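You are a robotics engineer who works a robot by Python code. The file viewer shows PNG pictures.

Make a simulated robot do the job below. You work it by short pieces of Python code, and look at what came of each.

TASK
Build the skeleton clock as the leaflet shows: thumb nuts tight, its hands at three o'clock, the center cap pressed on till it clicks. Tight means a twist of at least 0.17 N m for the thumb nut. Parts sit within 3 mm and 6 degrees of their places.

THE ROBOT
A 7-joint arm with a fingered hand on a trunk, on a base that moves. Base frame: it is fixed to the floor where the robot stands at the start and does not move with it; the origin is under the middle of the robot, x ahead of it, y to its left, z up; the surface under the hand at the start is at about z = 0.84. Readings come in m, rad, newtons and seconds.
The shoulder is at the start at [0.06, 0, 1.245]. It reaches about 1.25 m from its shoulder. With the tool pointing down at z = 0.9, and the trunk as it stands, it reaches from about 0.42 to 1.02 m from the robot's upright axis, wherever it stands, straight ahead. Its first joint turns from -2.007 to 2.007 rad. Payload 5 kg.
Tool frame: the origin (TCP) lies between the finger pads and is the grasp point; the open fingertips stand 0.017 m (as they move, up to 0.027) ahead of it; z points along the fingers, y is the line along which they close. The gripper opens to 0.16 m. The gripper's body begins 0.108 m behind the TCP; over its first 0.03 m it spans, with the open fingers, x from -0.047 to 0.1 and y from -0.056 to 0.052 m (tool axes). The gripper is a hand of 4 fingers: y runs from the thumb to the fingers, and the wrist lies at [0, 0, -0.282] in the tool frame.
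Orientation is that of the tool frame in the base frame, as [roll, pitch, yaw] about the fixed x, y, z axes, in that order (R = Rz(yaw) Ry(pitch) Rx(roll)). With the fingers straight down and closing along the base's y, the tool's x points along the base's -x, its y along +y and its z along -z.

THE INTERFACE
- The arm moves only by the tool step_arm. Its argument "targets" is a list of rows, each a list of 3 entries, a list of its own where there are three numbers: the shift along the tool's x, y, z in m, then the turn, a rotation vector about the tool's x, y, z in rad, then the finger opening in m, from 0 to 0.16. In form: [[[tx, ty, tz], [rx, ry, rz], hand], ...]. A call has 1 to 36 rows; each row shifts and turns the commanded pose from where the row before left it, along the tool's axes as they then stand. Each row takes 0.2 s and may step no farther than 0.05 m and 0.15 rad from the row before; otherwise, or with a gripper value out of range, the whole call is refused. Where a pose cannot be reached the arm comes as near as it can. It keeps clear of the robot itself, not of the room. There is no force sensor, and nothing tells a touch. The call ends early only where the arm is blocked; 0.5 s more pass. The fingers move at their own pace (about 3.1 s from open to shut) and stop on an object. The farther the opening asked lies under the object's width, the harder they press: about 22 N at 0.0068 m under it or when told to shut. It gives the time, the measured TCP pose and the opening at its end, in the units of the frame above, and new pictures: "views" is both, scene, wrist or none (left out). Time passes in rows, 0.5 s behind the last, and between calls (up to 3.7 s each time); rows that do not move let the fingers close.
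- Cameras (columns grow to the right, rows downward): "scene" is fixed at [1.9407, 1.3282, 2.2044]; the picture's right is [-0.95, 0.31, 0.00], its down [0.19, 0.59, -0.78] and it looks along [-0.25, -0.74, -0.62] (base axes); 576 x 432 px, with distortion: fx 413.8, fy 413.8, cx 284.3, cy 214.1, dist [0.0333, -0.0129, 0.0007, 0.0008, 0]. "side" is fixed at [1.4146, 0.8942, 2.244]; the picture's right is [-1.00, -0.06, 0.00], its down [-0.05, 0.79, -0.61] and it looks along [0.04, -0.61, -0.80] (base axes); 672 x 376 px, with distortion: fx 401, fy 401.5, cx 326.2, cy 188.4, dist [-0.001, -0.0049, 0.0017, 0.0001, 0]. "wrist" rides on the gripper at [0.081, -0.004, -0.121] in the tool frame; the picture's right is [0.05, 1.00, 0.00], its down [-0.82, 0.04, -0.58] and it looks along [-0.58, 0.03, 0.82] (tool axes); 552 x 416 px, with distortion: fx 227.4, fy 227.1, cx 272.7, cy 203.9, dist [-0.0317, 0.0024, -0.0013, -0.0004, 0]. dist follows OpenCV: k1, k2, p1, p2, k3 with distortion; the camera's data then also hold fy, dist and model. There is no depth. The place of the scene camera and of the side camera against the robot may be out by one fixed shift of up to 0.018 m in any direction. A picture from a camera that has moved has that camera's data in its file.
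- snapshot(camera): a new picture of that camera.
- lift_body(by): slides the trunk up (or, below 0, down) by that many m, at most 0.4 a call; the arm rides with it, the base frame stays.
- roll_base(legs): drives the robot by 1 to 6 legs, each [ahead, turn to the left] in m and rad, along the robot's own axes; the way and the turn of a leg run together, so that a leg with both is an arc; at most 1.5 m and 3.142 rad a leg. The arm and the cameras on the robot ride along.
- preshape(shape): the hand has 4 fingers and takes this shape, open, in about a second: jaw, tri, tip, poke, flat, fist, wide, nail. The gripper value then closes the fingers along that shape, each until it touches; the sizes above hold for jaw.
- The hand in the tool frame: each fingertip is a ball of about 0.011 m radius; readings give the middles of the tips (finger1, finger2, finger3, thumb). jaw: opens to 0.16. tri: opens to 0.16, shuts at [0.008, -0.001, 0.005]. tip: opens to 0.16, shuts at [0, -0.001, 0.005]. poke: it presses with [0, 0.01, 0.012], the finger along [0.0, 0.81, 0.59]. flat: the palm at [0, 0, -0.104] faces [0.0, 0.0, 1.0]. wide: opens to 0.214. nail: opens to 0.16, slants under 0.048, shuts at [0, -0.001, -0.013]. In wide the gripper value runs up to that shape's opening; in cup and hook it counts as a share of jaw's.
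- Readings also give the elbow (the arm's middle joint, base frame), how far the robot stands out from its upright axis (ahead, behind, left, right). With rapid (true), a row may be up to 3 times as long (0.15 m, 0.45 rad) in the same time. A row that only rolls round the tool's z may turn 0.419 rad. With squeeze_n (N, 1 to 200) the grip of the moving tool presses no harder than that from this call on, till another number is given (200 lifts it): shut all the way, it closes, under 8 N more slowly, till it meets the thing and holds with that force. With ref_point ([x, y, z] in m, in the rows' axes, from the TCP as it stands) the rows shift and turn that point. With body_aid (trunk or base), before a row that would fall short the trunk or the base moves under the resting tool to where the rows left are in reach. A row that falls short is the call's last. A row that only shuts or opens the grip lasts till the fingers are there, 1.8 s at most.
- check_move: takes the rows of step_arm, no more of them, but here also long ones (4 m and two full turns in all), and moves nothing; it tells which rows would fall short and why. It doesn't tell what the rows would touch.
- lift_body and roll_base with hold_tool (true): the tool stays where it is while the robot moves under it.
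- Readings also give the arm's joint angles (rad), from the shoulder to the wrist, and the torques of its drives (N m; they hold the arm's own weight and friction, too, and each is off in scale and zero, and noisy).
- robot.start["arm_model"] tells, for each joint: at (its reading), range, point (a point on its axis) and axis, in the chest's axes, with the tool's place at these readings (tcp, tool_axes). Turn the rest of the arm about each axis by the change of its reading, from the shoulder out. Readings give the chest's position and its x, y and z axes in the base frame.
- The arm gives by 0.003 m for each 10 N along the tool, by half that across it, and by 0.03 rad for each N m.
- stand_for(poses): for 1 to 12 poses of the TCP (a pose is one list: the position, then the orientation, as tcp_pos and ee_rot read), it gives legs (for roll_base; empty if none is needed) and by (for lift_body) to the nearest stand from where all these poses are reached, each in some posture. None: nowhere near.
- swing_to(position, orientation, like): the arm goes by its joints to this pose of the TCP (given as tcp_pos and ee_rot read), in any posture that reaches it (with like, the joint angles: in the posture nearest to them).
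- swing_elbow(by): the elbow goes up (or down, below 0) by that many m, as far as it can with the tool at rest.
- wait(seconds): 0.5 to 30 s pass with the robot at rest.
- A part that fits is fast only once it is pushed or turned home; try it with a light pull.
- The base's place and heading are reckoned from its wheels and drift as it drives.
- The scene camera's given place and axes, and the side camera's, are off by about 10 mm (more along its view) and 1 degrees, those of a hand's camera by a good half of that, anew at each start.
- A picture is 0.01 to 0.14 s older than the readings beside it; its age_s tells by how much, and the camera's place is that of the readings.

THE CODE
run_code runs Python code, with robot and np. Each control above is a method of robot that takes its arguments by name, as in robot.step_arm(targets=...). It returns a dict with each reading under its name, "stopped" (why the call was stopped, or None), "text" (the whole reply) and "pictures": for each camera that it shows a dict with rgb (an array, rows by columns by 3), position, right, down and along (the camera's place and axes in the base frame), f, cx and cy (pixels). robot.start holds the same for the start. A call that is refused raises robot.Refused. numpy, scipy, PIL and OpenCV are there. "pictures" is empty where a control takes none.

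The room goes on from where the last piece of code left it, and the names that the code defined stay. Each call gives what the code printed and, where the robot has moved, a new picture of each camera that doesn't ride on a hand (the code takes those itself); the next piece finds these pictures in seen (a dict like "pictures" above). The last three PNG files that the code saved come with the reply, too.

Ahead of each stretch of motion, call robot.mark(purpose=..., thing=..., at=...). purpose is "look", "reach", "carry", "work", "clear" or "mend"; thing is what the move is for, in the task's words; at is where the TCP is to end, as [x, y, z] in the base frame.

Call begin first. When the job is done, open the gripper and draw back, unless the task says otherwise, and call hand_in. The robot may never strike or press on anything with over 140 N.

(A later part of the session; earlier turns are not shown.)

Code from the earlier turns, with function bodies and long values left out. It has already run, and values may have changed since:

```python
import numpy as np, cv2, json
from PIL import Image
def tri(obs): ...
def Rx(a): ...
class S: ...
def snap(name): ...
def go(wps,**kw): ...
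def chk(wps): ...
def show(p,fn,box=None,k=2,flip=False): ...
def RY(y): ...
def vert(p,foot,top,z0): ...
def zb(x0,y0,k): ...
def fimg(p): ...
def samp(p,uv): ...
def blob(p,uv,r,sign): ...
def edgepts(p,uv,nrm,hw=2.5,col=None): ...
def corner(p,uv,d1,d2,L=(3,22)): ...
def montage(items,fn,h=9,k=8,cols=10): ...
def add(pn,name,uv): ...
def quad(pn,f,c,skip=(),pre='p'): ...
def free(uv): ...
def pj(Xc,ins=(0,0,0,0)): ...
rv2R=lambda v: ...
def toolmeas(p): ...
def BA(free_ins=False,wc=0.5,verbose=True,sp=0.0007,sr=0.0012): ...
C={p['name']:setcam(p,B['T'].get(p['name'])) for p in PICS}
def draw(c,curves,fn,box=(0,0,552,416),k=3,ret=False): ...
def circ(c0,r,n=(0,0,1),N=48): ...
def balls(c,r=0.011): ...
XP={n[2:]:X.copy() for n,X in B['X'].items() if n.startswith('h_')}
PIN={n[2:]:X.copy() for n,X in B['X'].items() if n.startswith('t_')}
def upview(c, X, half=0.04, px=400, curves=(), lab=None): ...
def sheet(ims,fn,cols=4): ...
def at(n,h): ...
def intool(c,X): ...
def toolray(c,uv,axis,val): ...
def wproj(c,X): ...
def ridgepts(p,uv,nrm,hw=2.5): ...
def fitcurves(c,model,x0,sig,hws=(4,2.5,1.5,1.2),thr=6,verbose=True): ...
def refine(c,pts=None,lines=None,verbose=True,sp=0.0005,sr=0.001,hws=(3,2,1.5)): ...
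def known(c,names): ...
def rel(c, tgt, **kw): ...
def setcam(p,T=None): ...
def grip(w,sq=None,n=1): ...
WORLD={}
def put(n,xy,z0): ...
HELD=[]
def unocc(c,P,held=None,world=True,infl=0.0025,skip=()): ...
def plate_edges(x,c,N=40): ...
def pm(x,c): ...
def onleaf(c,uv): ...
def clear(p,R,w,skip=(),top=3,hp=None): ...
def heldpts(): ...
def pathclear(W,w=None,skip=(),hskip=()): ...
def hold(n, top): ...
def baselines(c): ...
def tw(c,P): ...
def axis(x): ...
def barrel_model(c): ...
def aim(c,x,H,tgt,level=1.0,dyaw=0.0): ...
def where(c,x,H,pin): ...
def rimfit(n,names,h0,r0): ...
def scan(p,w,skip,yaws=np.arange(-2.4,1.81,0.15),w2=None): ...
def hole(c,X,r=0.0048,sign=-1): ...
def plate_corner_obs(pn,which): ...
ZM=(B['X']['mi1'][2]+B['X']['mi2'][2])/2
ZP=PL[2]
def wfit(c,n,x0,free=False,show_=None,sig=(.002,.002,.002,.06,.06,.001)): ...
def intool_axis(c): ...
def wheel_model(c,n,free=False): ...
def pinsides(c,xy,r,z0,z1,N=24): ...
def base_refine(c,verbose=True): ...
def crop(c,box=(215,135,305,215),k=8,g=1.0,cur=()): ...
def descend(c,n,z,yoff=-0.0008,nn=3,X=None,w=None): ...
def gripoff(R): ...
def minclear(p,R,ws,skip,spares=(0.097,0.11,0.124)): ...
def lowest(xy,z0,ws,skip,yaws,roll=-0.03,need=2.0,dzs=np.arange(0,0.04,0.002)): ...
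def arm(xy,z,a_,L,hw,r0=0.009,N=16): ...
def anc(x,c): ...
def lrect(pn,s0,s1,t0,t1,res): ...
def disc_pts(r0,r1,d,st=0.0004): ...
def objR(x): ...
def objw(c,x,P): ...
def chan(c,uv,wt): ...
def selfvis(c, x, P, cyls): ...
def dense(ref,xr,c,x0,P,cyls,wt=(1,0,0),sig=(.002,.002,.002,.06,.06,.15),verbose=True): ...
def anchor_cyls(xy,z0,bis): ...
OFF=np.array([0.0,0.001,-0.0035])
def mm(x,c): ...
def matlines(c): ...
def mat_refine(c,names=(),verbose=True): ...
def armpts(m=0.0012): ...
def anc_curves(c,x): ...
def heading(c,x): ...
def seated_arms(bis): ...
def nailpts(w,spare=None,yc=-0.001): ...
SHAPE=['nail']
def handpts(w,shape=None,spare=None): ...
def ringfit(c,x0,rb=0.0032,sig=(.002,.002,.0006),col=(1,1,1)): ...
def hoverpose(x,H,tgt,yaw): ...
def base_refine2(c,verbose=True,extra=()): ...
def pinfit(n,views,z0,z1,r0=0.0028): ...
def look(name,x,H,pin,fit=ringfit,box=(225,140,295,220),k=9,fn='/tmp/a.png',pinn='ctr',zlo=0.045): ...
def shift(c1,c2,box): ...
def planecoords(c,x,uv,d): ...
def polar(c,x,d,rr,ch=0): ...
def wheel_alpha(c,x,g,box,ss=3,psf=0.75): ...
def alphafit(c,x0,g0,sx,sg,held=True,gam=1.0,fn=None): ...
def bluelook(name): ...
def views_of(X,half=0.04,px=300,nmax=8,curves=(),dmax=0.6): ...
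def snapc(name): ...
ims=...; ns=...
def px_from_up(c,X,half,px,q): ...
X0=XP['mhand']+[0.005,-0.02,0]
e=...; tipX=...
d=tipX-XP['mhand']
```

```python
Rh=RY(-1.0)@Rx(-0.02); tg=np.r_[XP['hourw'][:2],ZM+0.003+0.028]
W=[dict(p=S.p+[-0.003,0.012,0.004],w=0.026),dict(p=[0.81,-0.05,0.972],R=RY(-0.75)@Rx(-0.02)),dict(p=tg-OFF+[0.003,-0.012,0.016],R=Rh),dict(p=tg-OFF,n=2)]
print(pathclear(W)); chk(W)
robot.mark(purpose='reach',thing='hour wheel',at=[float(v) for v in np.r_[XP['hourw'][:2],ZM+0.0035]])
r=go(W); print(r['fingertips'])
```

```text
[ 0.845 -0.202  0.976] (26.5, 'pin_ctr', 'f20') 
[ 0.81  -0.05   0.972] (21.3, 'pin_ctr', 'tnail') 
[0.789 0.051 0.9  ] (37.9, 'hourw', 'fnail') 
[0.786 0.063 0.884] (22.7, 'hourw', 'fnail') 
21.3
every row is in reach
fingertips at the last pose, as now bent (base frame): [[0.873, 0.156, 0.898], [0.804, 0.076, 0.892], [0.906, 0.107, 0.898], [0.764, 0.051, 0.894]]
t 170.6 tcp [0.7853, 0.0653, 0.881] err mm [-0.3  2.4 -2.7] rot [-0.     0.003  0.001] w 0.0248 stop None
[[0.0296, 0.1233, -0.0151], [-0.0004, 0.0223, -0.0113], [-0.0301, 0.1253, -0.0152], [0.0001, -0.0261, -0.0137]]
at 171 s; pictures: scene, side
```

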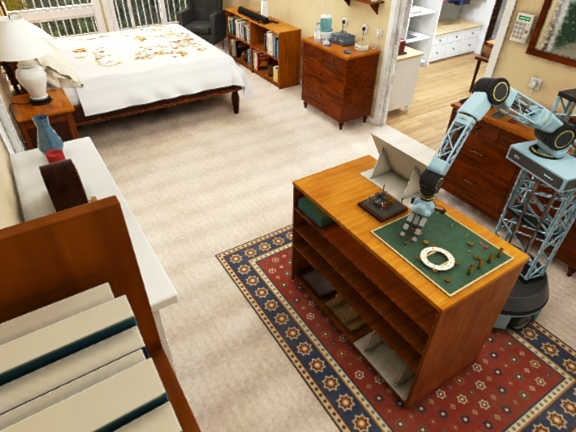

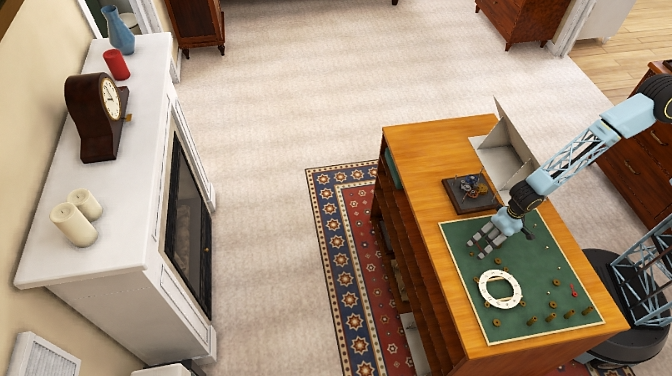

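```python
c=mat_refine(snapc('hw_pre'))
def hw_model(c):
    MK={}
    def m(x):
        a_=axis(x); cur=[circ(x[:3],x[5],a_,N=20),circ(x[:3]+a_*x[6],x[7],a_,N=180),circ(x[:3]+a_*(x[6]+0.003),x[7],a_,N=180)]
        cw=[tw(c,P) for P in cur]
        if not MK:
            for i,P in enumerate(cw): MK[i]=unocc(c,P,held=[(x[0],x[1],0.007,x[2],x[2]+x[6])] if i else [],world=False,infl=0.0007)
            MK[1]&=cur[1][:,0]<x[0]+0.006; MK[2]&=cur[2][:,0]>x[0]+0.006
        return [(P,k,MK[i]) for i,(P,k) in enumerate(zip(cw,[(1,1,1),(-1,0,0.7),(-1,0,0.7)]))]
    return m
x0=np.r_[intool(c,XP['hourw']),intool_axis(c),0.0032,0.012,0.0268]
xh=fitcurves(c,hw_model(c),x0,[.002,.002,.0007,.003,.003,.0005,.001,.001],hws=(2.5,1.5,1.2)); print(tw(c,xh[:3]),XP['hourw'],c['T'][0],c['tp'])
Image.fromarray(crop(c,(200,120,320,230),8,1.2,[P for P,k,m in hw_model(c)(xh)])).save('/tmp/a.png'); show(c,'/tmp/b.png',k=2)
```

```text
refine [-0.38 -1.3  -0.18] [-0.4  0.  -0.1] pts {} lines [0, 2, 22, 0] med 0.17
fit [-0.0012 -0.0002  0.0169  0.0409 -0.0176  0.0032  0.01    0.0266] sd [0.0004 0.0001 0.0007 0.0077 0.0027 0.0001 0.0003 0.0001] n [21, 79, 77] med px 0.28
[0.7854 0.0633 0.8641] [0.7856 0.0639 0.8641] [0.7847 0.0643 0.881 ] [0.7853 0.0653 0.881 ]
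at 171 s; pictures: a.png, b.png
```

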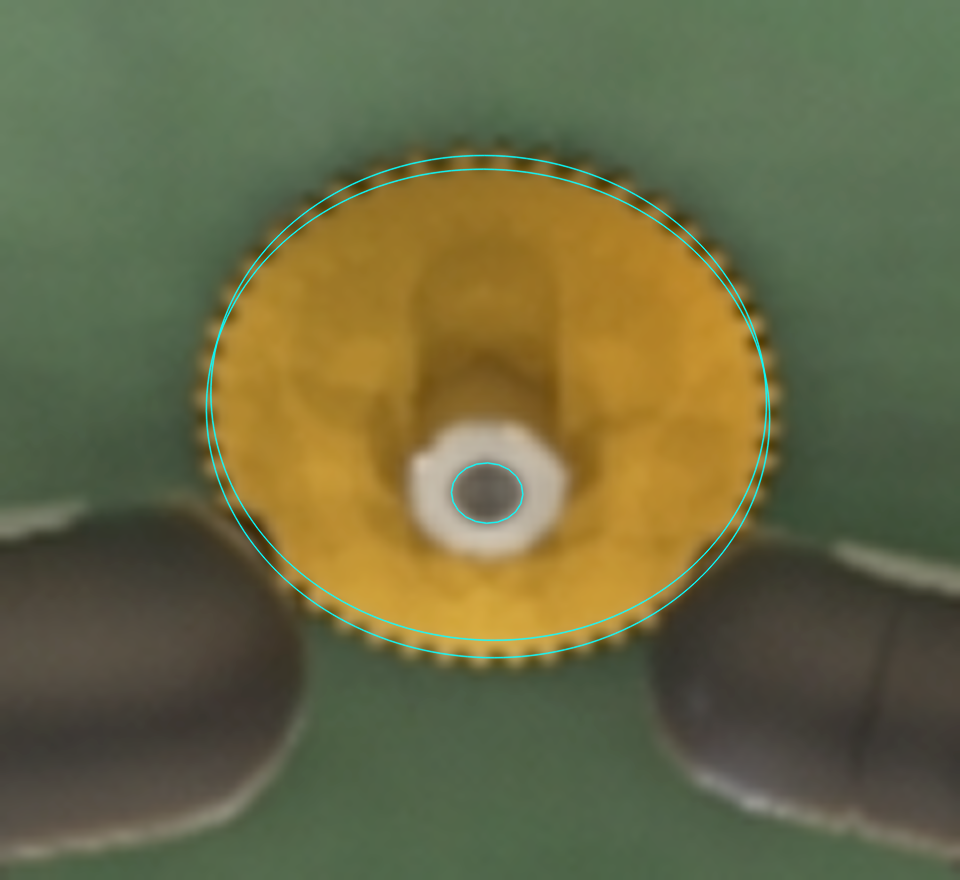

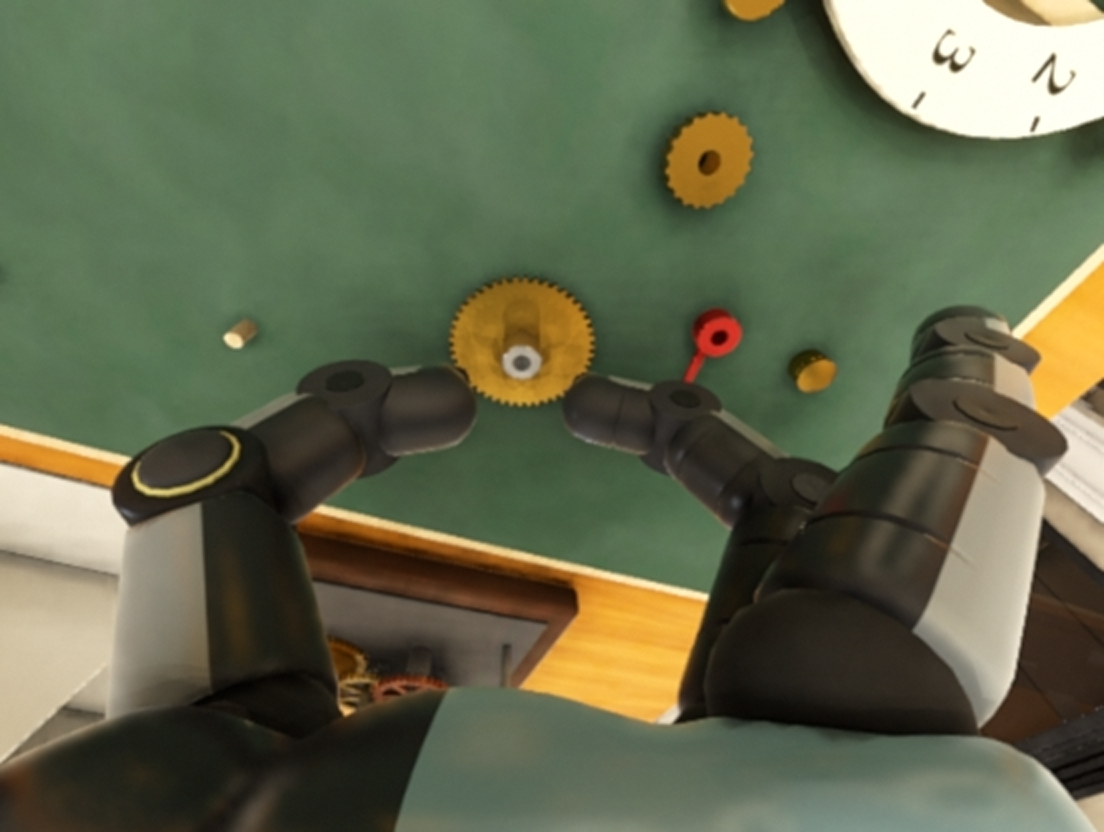

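```python
Xh=tw(C['hw_pre'],xh[:3]); sh_=S.R@[0,0.0017,0]; sh_[2]=0
r=go([dict(p=S.p+sh_+[0,0,-0.021],n=2),dict(p=S.p+sh_+[0,0,-0.0285],n=2)]); print(r['fingertips'])
c=mat_refine(snapc('hw_down')); p0=intool(c,Xh); print('pred',p0); xr=ringfit(c,p0); print(c['T'][0],c['tp'])
Image.fromarray(crop(c,(200,130,320,240),8,1.2,[tw(c,circ(xr[:3],0.0032))])).save('/tmp/a.png')
```

```text
t 171.8 tcp [0.7875, 0.0659, 0.8524] err mm [ 0.5  2.1 -2.8] rot [0.001 0.004 0.001] w 0.0248 stop None
[[0.0296, 0.1233, -0.0151], [-0.0004, 0.0223, -0.0113], [-0.0301, 0.1253, -0.0152], [0.0001, -0.0261, -0.0137]]
refine [-0.47 -1.74 -0.46] [-0.5  0.5  0.2] pts {} lines [0, 1, 19, 0] med 0.2
pred [-0.0003 -0.0015 -0.0119]
fit [-0.0005 -0.0016 -0.0119  0.0033] sd [0.0004 0.0001 0.0006 0.    ] n [25] med px 0.06
[0.7867 0.0645 0.8522] [0.7875 0.0659 0.8524]
at 172 s; pictures: scene, side, a.png
```

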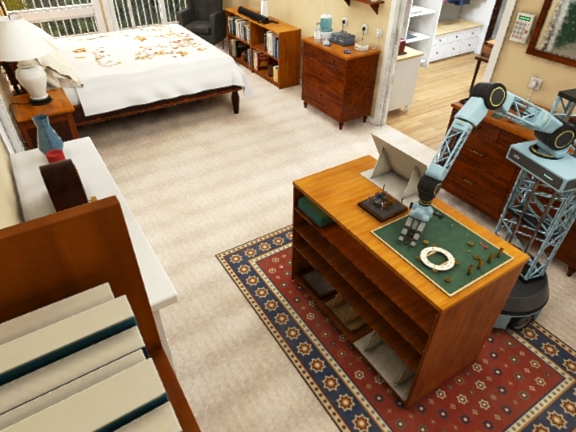

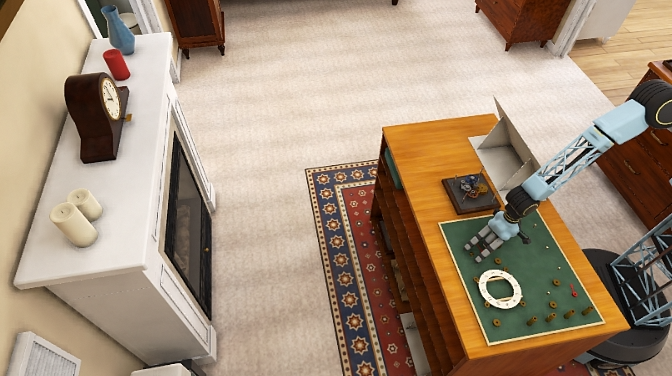

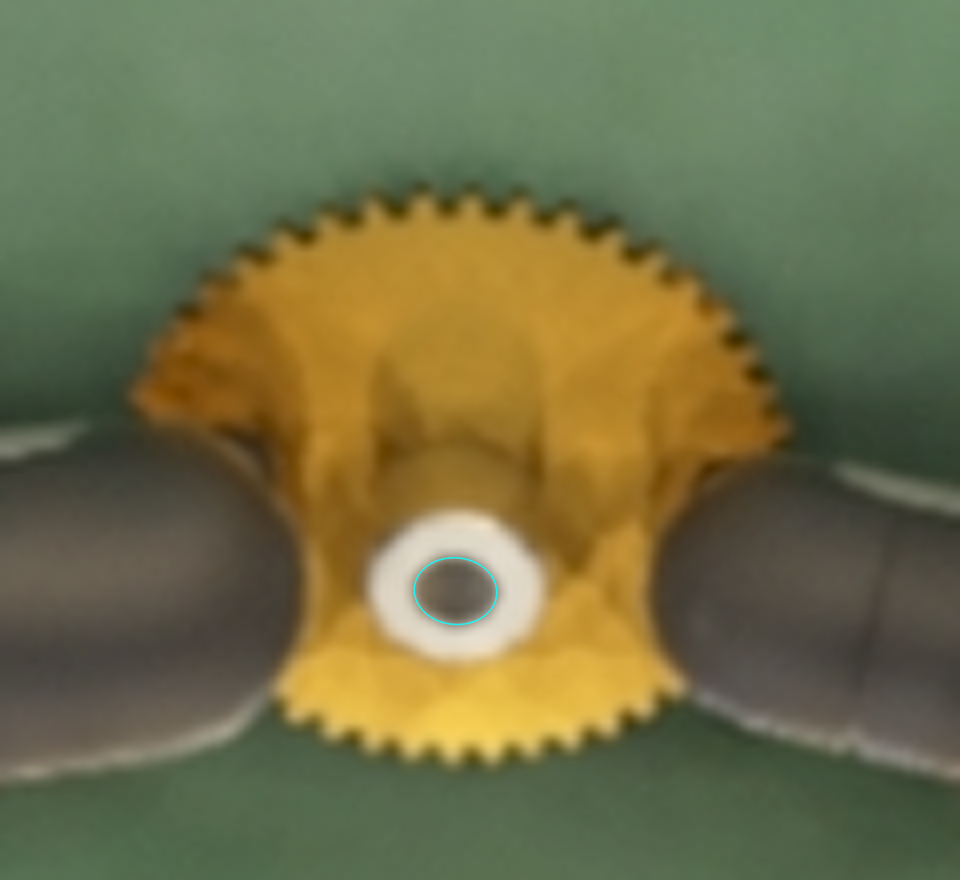

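```python
r=grip(0.0,5,n=2); print(r['fingertips'])
c=snapc('hw_grip'); xr=ringfit(c,xr); ax=intool_axis(c); print(ax)
Image.fromarray(crop(c,(200,130,320,240),8,1.2,[tw(c,circ(xr[:3],0.0032))])).save('/tmp/a.png')
```

```text
t 173.5 tcp [0.7874, 0.0654, 0.8544] err mm [ 0.4  1.6 -0.8] rot [ 0.001 -0.002  0.003] w 0.0092 stop None
tips [-0.0005, 0.0125, -0.0117] [-0.0002, -0.0199, -0.0145]
[[0.0298, 0.1097, -0.005], [-0.0005, 0.0125, -0.0117], [-0.0296, 0.1104, -0.0041], [-0.0002, -0.0199, -0.0145]]
fit [-0.0002 -0.0016 -0.0119  0.0032] sd [0.0004 0.0001 0.0006 0.0001] n [25] med px 0.1
[-0.0001 -0.0227]
at 174 s; pictures: scene, side, a.png
```

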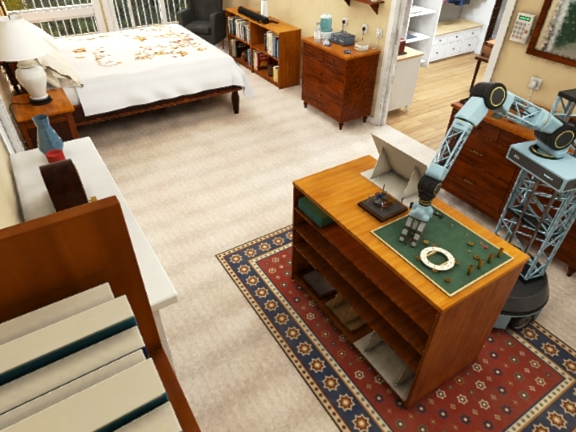

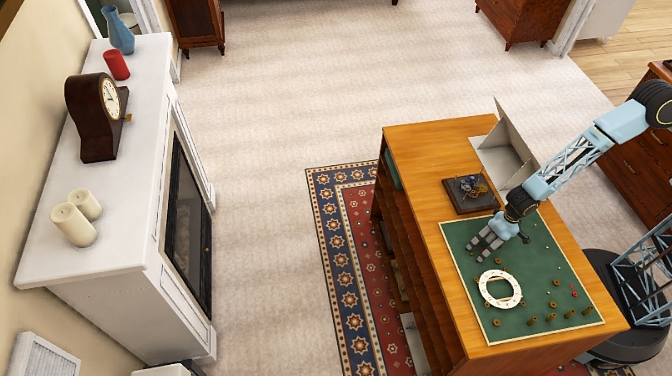

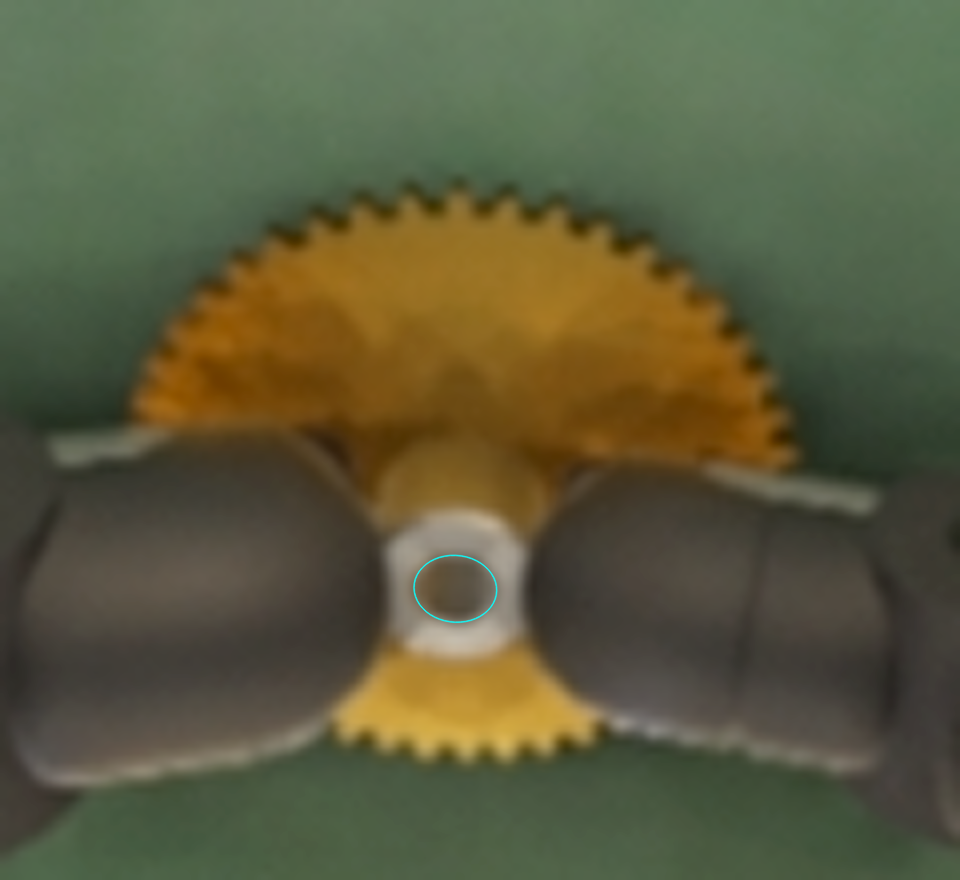

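```python
xhw=np.r_[xr[:3],0.0,-0.02,0]; WORLD.pop('hourw',None); hold('hourw',xhw[:3])
hp=hoverpose(xhw,0.015,PIN['ctr']+[0,0,0.012],-0.72)
W=[dict(p=S.p+[0,0,0.024],step=0.008),dict(p=S.p+[0.003,-0.015,0.06]),dict(p=[0.812,-0.06,0.985],R=RY(-0.83)@Rx(-0.02),step=0.035),dict(p=hp['p']+[-0.002,0.008,0.016],R=hp['R'],step=0.035),dict(p=hp['p']+[0,0,0.008]),dict(hp)]
print(pathclear(W,hskip=['mptr'])); chk(W)
robot.mark(purpose='carry',thing='hour wheel',at=[float(PIN['ctr'][0]),float(PIN['ctr'][1]),float(ZP+0.049)])
r=go(W); print(r['fingertips'])
```

```text
[0.787 0.064 0.879] (14.2, 'cap', 'f30') (38.8, 'mhand', 'held')
[0.79  0.049 0.915] (35.0, 'cap', 'f10') (50.9, 'mhand', 'held')
[ 0.812 -0.06   0.985] (58.6, 'cap', 'f10') (70.0, 'pin_sBL', 'held')
[ 0.834 -0.171  0.989] (34.9, 'pin_ctr', 'tnail') (30.6, 'pin_ctr', 'held')
[ 0.836 -0.179  0.981] (27.4, 'pin_ctr', 'tnail') (23.7, 'pin_ctr', 'held')
[ 0.836 -0.179  0.973] (19.7, 'pin_ctr', 'tnail') (15.9, 'pin_ctr', 'held')
14.2
every row is in reach
fingertips at the last pose, as now bent (base frame): [[0.886, -0.075, 0.976], [0.844, -0.168, 0.982], [0.931, -0.114, 0.975], [0.823, -0.192, 0.983]]
t 176.8 tcp [0.8357, -0.1778, 0.9703] err mm [-0.4  1.  -2.4] rot [ 0.002 -0.    -0.001] w 0.0086 stop None
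[[0.0296, 0.1007, 0.0023], [-0.0005, 0.0125, -0.0117], [-0.0293, 0.1003, 0.0021], [-0.0002, -0.0199, -0.0145]]
at 177 s; pictures: scene, side
```

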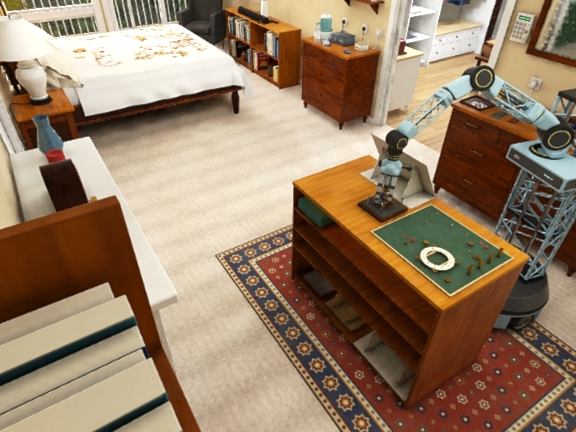

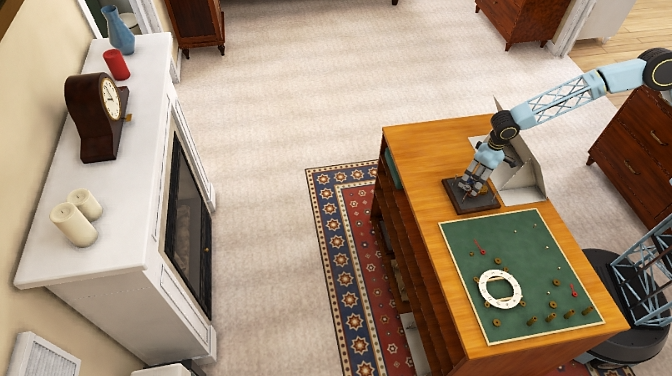

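```python
c=look('hw_hover',xhw,0.015,PIN['ctr'],box=(205,130,315,235),k=6)
print('disc',shift(C['hw_grip'],c,(235,158,280,175)),'bore',shift(C['hw_grip'],c,(250,196,265,211)))
```

```text
refine [-0.47  0.26 -0.8 ] [-0.   0.2 -0.2] pts {} lines [40, 18, 8, 40, 42] med 0.19
fit [-0.0002 -0.0017 -0.0119  0.0032] sd [0.0004 0.0001 0.0006 0.    ] n [25] med px 0.05
bottom-pin mm [-1.93  1.2  12.41] top-pin [-1.93  1.18] tilt [0.    0.002] bottom above plate 101.2
disc [-0.8769 -1.8163] bore [-0.0548 -0.0821]
at 177 s; pictures: a.png
```

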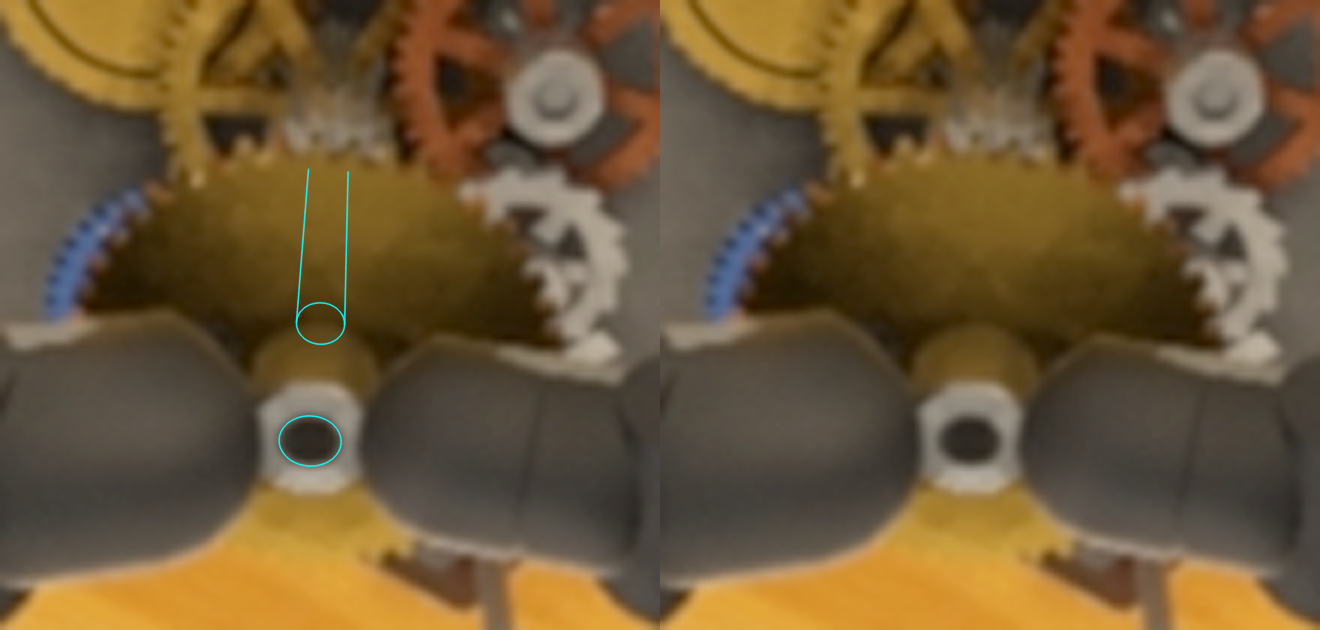

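```python
def hwc(c,x): return [tw(c,circ(x[:3]+axis(x)*d,0.0275,axis(x),N=120)) for d in (0.012,0.015)]
sheet([crop(C[n],(210,145,310,235),9,1.5,hwc(C[n],xhw)) for n in ('hw_grip','hw_hover')],'/tmp/a.png',2)
```

```text
at 177 s; pictures: a.png
```

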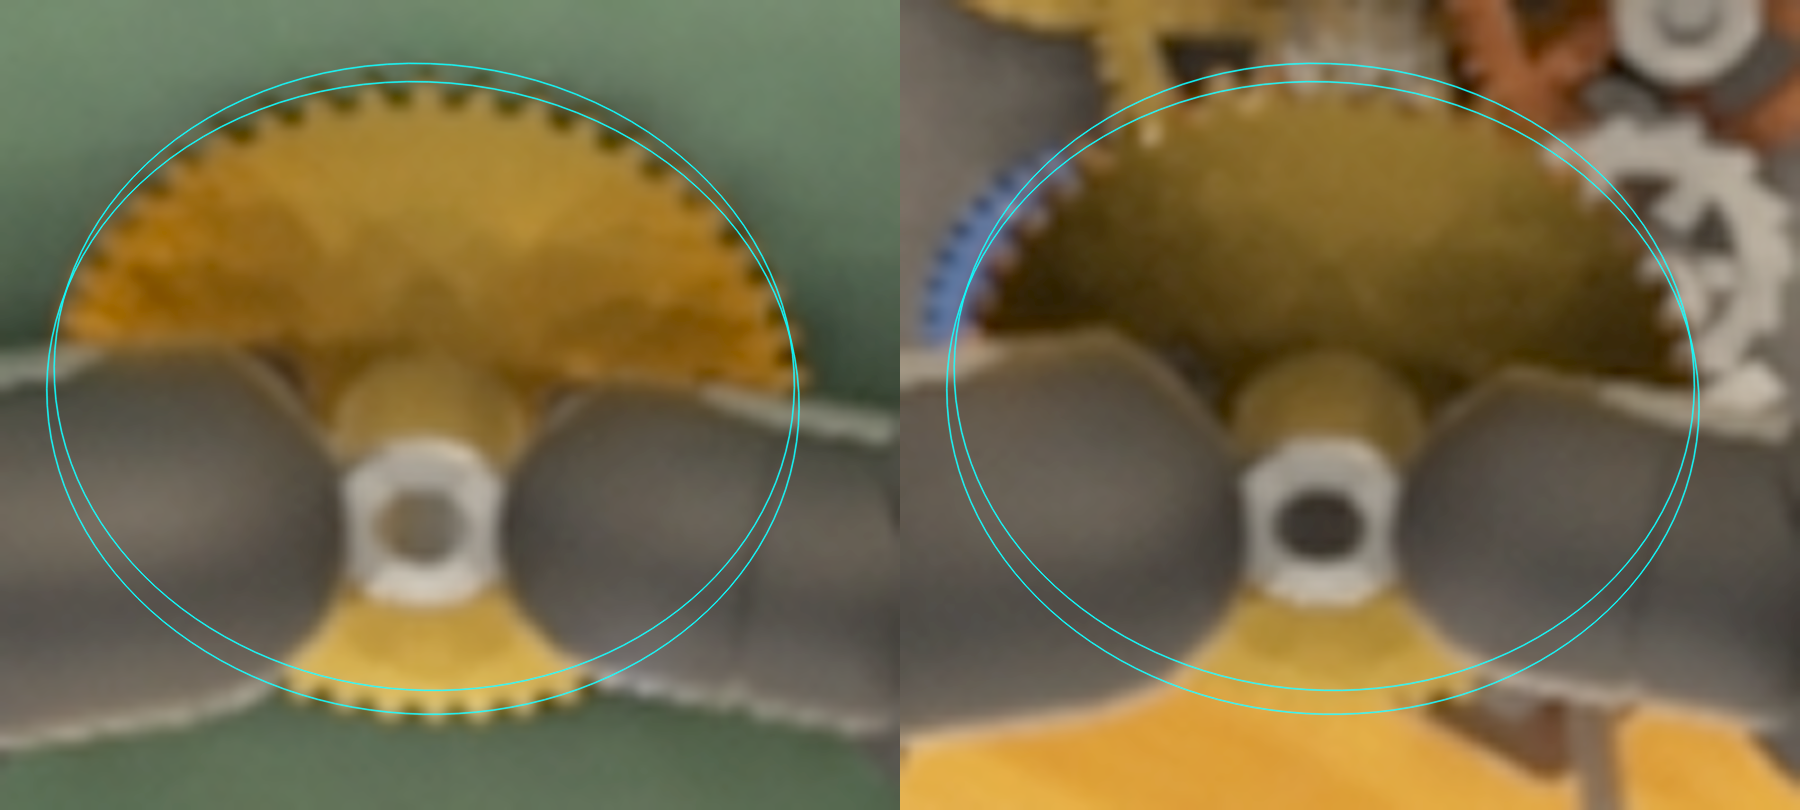

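```python
c=C['hw_hover']; xhw[3]=-0.015
r=go([dict(aim(c,xhw,0.015,PIN['ctr']+[0.0002,0,0.003],level=0.0),n=3)])
c=look('hw_low',xhw,0.015,PIN['ctr'],box=(205,130,315,235),k=6)
```

```text
t 177.8 tcp [0.8377, -0.1792, 0.9606] err mm [-0.3  0.7 -2.7] rot [ 0.002 -0.    -0.002] w 0.0086 stop None
refine [-0.2  -0.12 -0.49] [-0.2  0.   0.6] pts {} lines [39, 17, 8, 39, 42] med 0.2
fit [-0.0002 -0.0017 -0.0118  0.0032] sd [0.0004 0.0001 0.0006 0.    ] n [25] med px 0.06
bottom-pin mm [ 0.81 -1.13  3.03] top-pin [ 0.65 -1.  ] tilt [ 0.011 -0.009] bottom above plate 91.9
at 178 s; pictures: scene, side, a.png
```

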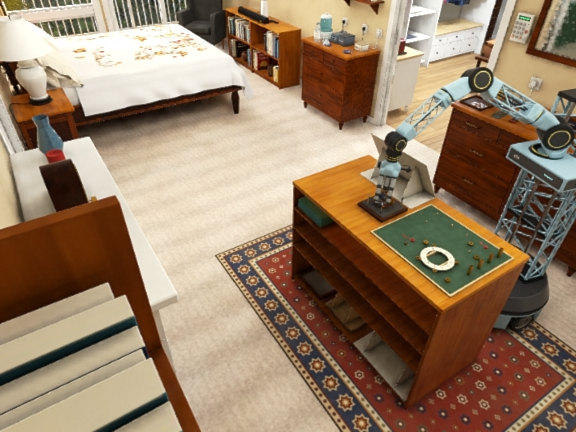

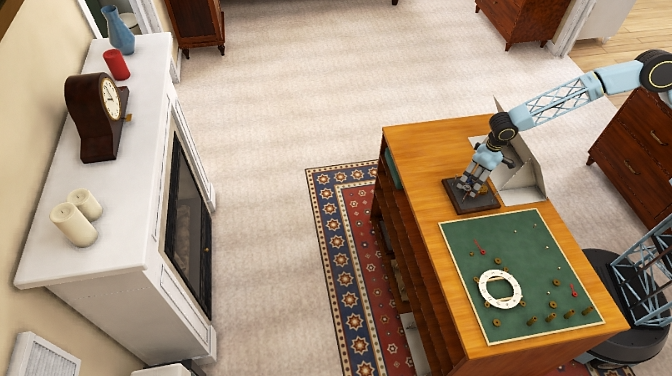

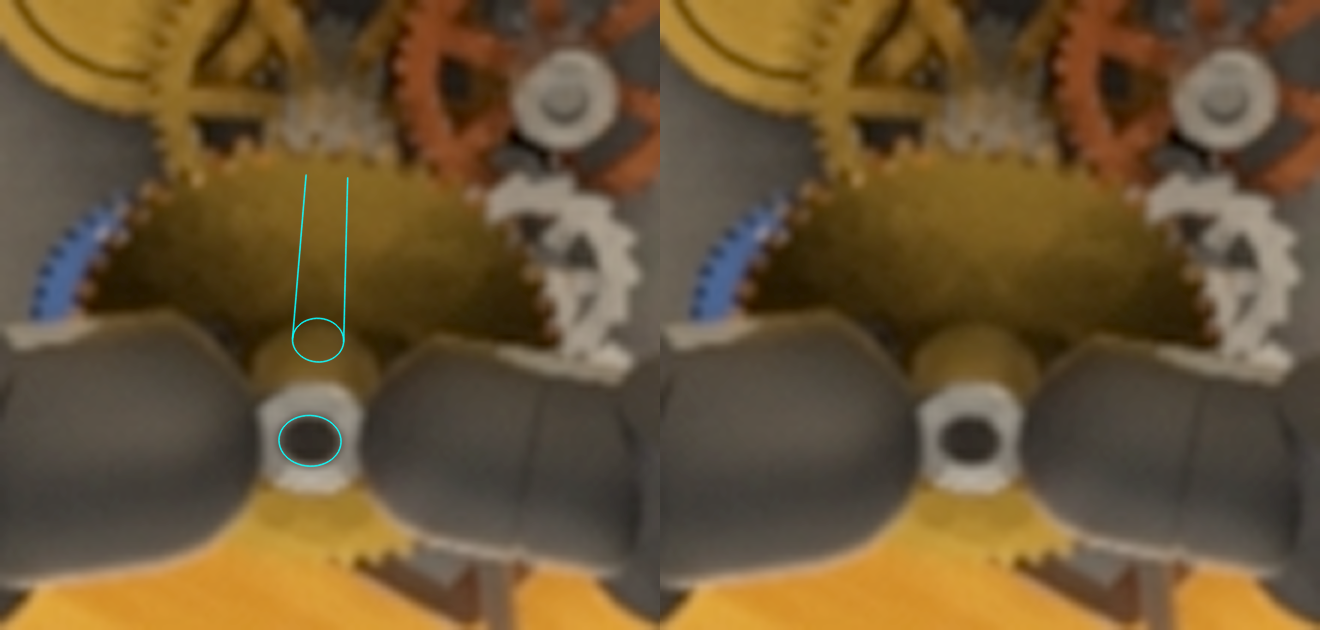

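```python
r=go([dict(p=S.p+[-0.0002,0.0005,-0.002]),dict(p=S.p+[-0.0002,0.0005,-0.009],n=4)]); print(r['fingertips'])
c=look('hw_in',xhw,0.015,PIN['ctr'],box=(205,130,315,235),k=6)
```

```text
t 179.2 tcp [0.837, -0.1783, 0.9507] err mm [-0.8  1.1 -3.6] rot [ 0.002 -0.    -0.002] w 0.0085 stop None
[[0.0296, 0.1007, 0.0023], [-0.0005, 0.0125, -0.0117], [-0.0293, 0.1003, 0.0021], [-0.0002, -0.0199, -0.0145]]
refine [0.03 0.49 0.19] [-0.4 -0.2  0.6] pts {} lines [39, 17, 9, 39, 42] med 0.22
fit [-0.0001 -0.0018 -0.0118  0.0031] sd [0.0004 0.0001 0.0006 0.    ] n [25] med px 0.05
bottom-pin mm [ 0.68 -0.02 -5.82] top-pin [0.51 0.1 ] tilt [ 0.011 -0.008] bottom above plate 83.0
at 179 s; pictures: scene, side, a.png
```

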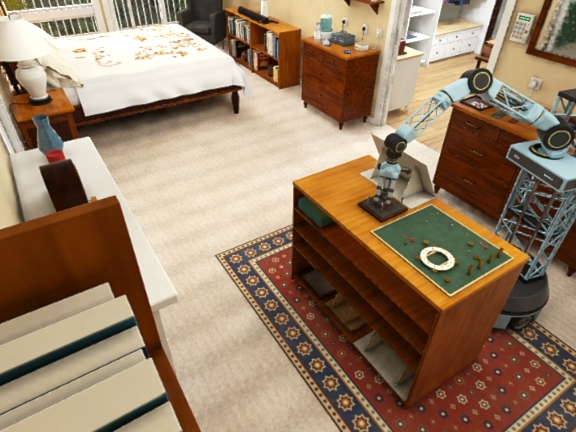

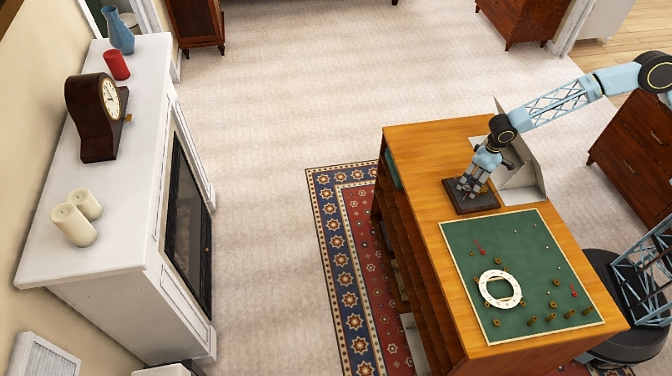

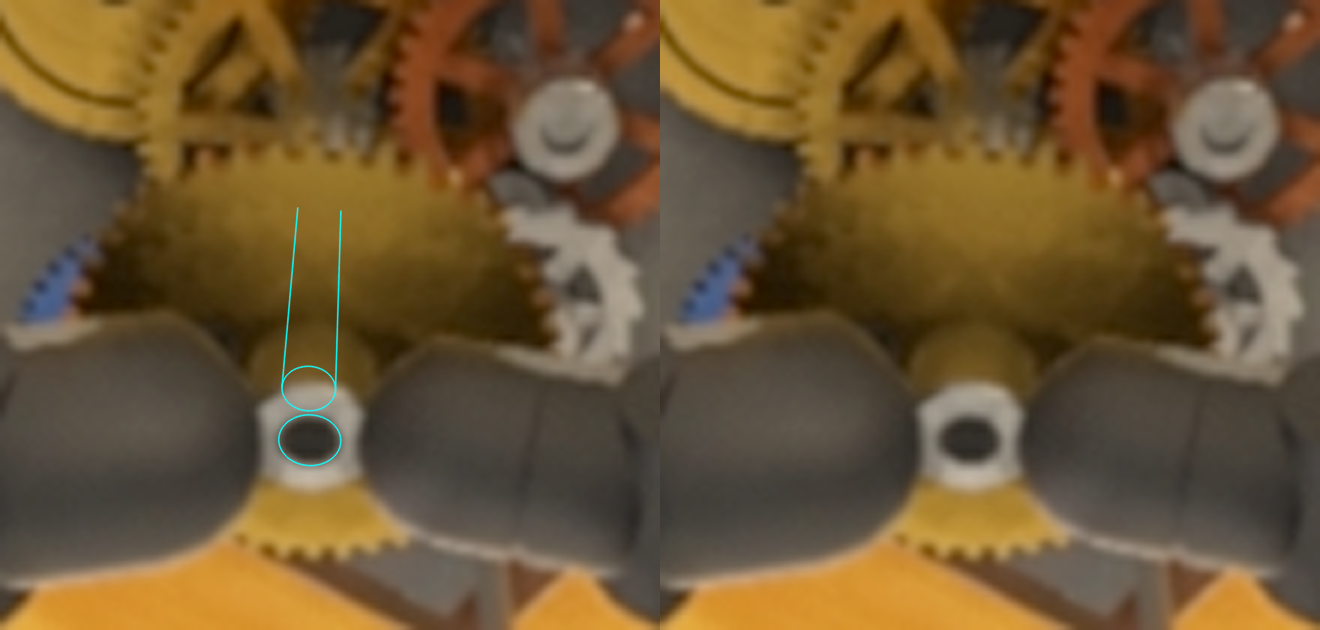

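```python
W=[dict(p=S.p+[-0.0003,0,-0.026],n=3),dict(p=S.p+[-0.0003,0,-0.036],n=3)]
print(pathclear(W,w=0.0085,skip=['pin_ctr'],hskip=['cannon']))
r=go(W); print(r['fingertips'])
c=base_refine(snapc('hw_seat')); where(c,xhw,0.015,PIN['ctr'])
sheet([crop(C[n],(190,135,320,240),7,1.5,hwc(C[n],xhw)) for n in ('hw_in','hw_seat')],'/tmp/a.png',2)
```

```text
[ 0.838 -0.179  0.928] (15.2, 'pin_sTL', 'f10') (7.5, 'blue', 'held')
[ 0.838 -0.179  0.918] (7.4, 'cannon', 'tnail') (-2.4, 'blue', 'held')
-2.4
t 180.9 tcp [0.8364, -0.1765, 0.9149] err mm [-1.1  2.9 -3.4] rot [ 0.002 -0.    -0.002] w 0.0084 stop None
[[0.0296, 0.1007, 0.0023], [-0.0005, 0.0125, -0.0117], [-0.0293, 0.1003, 0.0021], [-0.0002, -0.0199, -0.0145]]
refine [-0.46 -0.57  0.74] [-0.2  0.1  0.7] pts {} lines [37, 17, 10, 38, 42] med 0.18
bottom-pin mm [  0.24   0.44 -41.21] top-pin [0.06 0.56] tilt [ 0.012 -0.008] bottom above plate 47.6
at 181 s; pictures: scene, side, a.png
```

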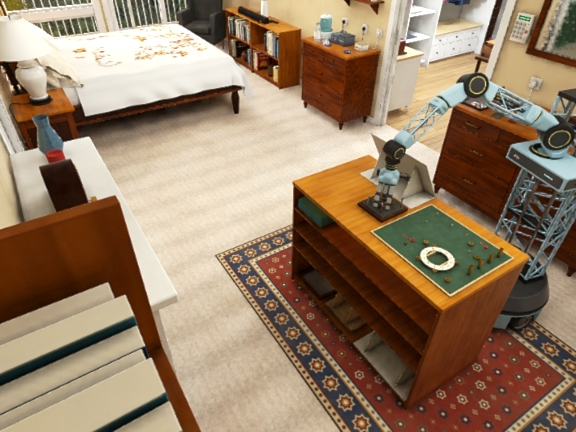

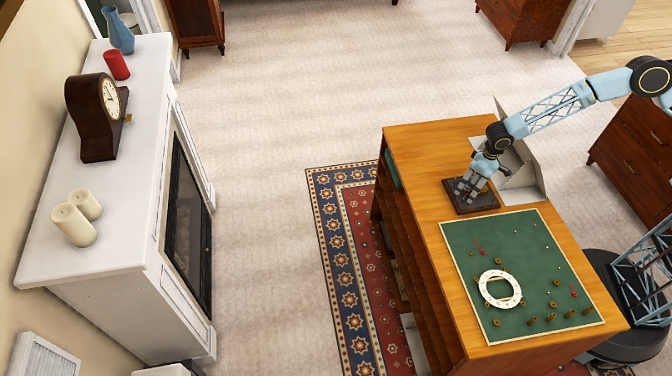

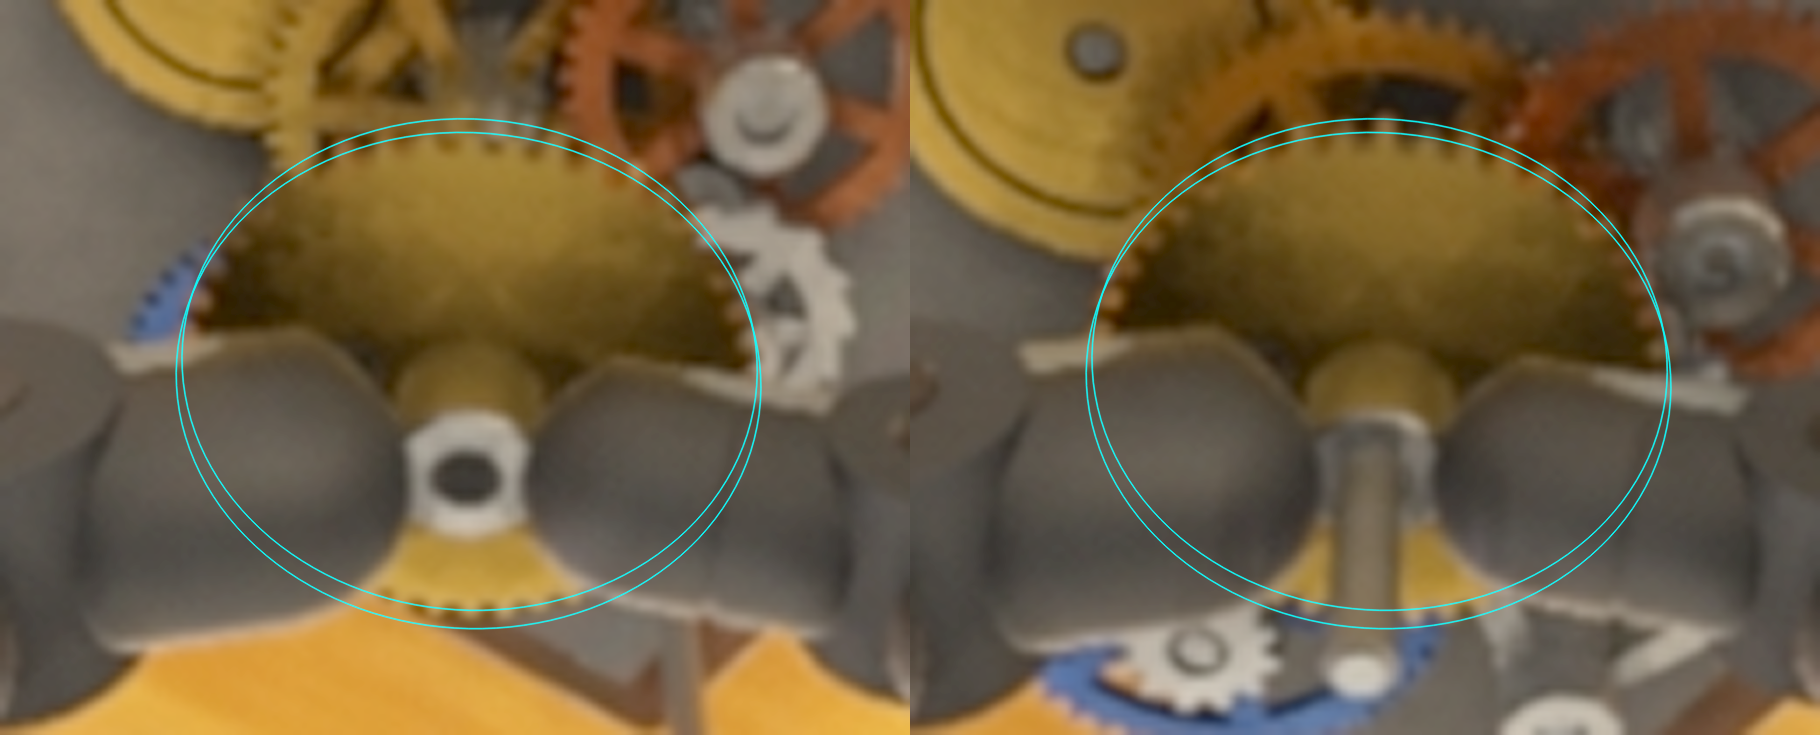

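```python
HELD[:]=[]; put('hourw',PIN['ctr'],ZP+0.045)
robot.mark(purpose='clear',thing='hour wheel',at=[float(PIN['ctr'][0]),float(PIN['ctr'][1]),0.97])
grip(0.024)
r=go([dict(p=S.p+[0,0,0.056],step=0.028)])
c=base_refine(snapc('hw_up'))
cur=[circ(np.r_[PIN['ctr'][:2],ZP+0.060],0.007),circ(np.r_[PIN['ctr'][:2],ZP+0.0485],0.0275)]
sheet([crop(c,(180,70,350,220),5,1.3,cur),crop(c,(180,70,350,220),5,1.3)],'/tmp/a.png',2)
ns,ims=views_of(XP['pil2']-[0,0,0.025],0.06,380); print(ns); sheet(ims,'/tmp/b.png',4)
ns,ims=views_of(XP['pil4']-[0,0,0.025],0.06,380); print(ns); sheet(ims,'/tmp/c.png',4)
```

```text
t 182.5 tcp [0.8363, -0.1768, 0.9149] err mm [-1.2  2.6 -3.4] rot [ 0.002 -0.    -0.002] w 0.0237 stop None
tips [-0.0002, 0.0214, -0.0112] [0.0001, -0.0252, -0.014]
t 183.6 tcp [0.8377, -0.1773, 0.9736] err mm [ 0.2  2.1 -0.7] rot [ 0.002 -0.    -0.002] w 0.0237 stop None
refine [-0.5  -0.1  -0.71] [-0.4 -0.1  0.2] pts {} lines [39, 20, 20, 40, 42] med 0.19
['esc_grip', 'esc_lift', 'cen_down', 'cen_pre', 'start', 'way1']
['start', 'way1']
at 184 s; pictures: scene, side, a.png, b.png, c.png
```

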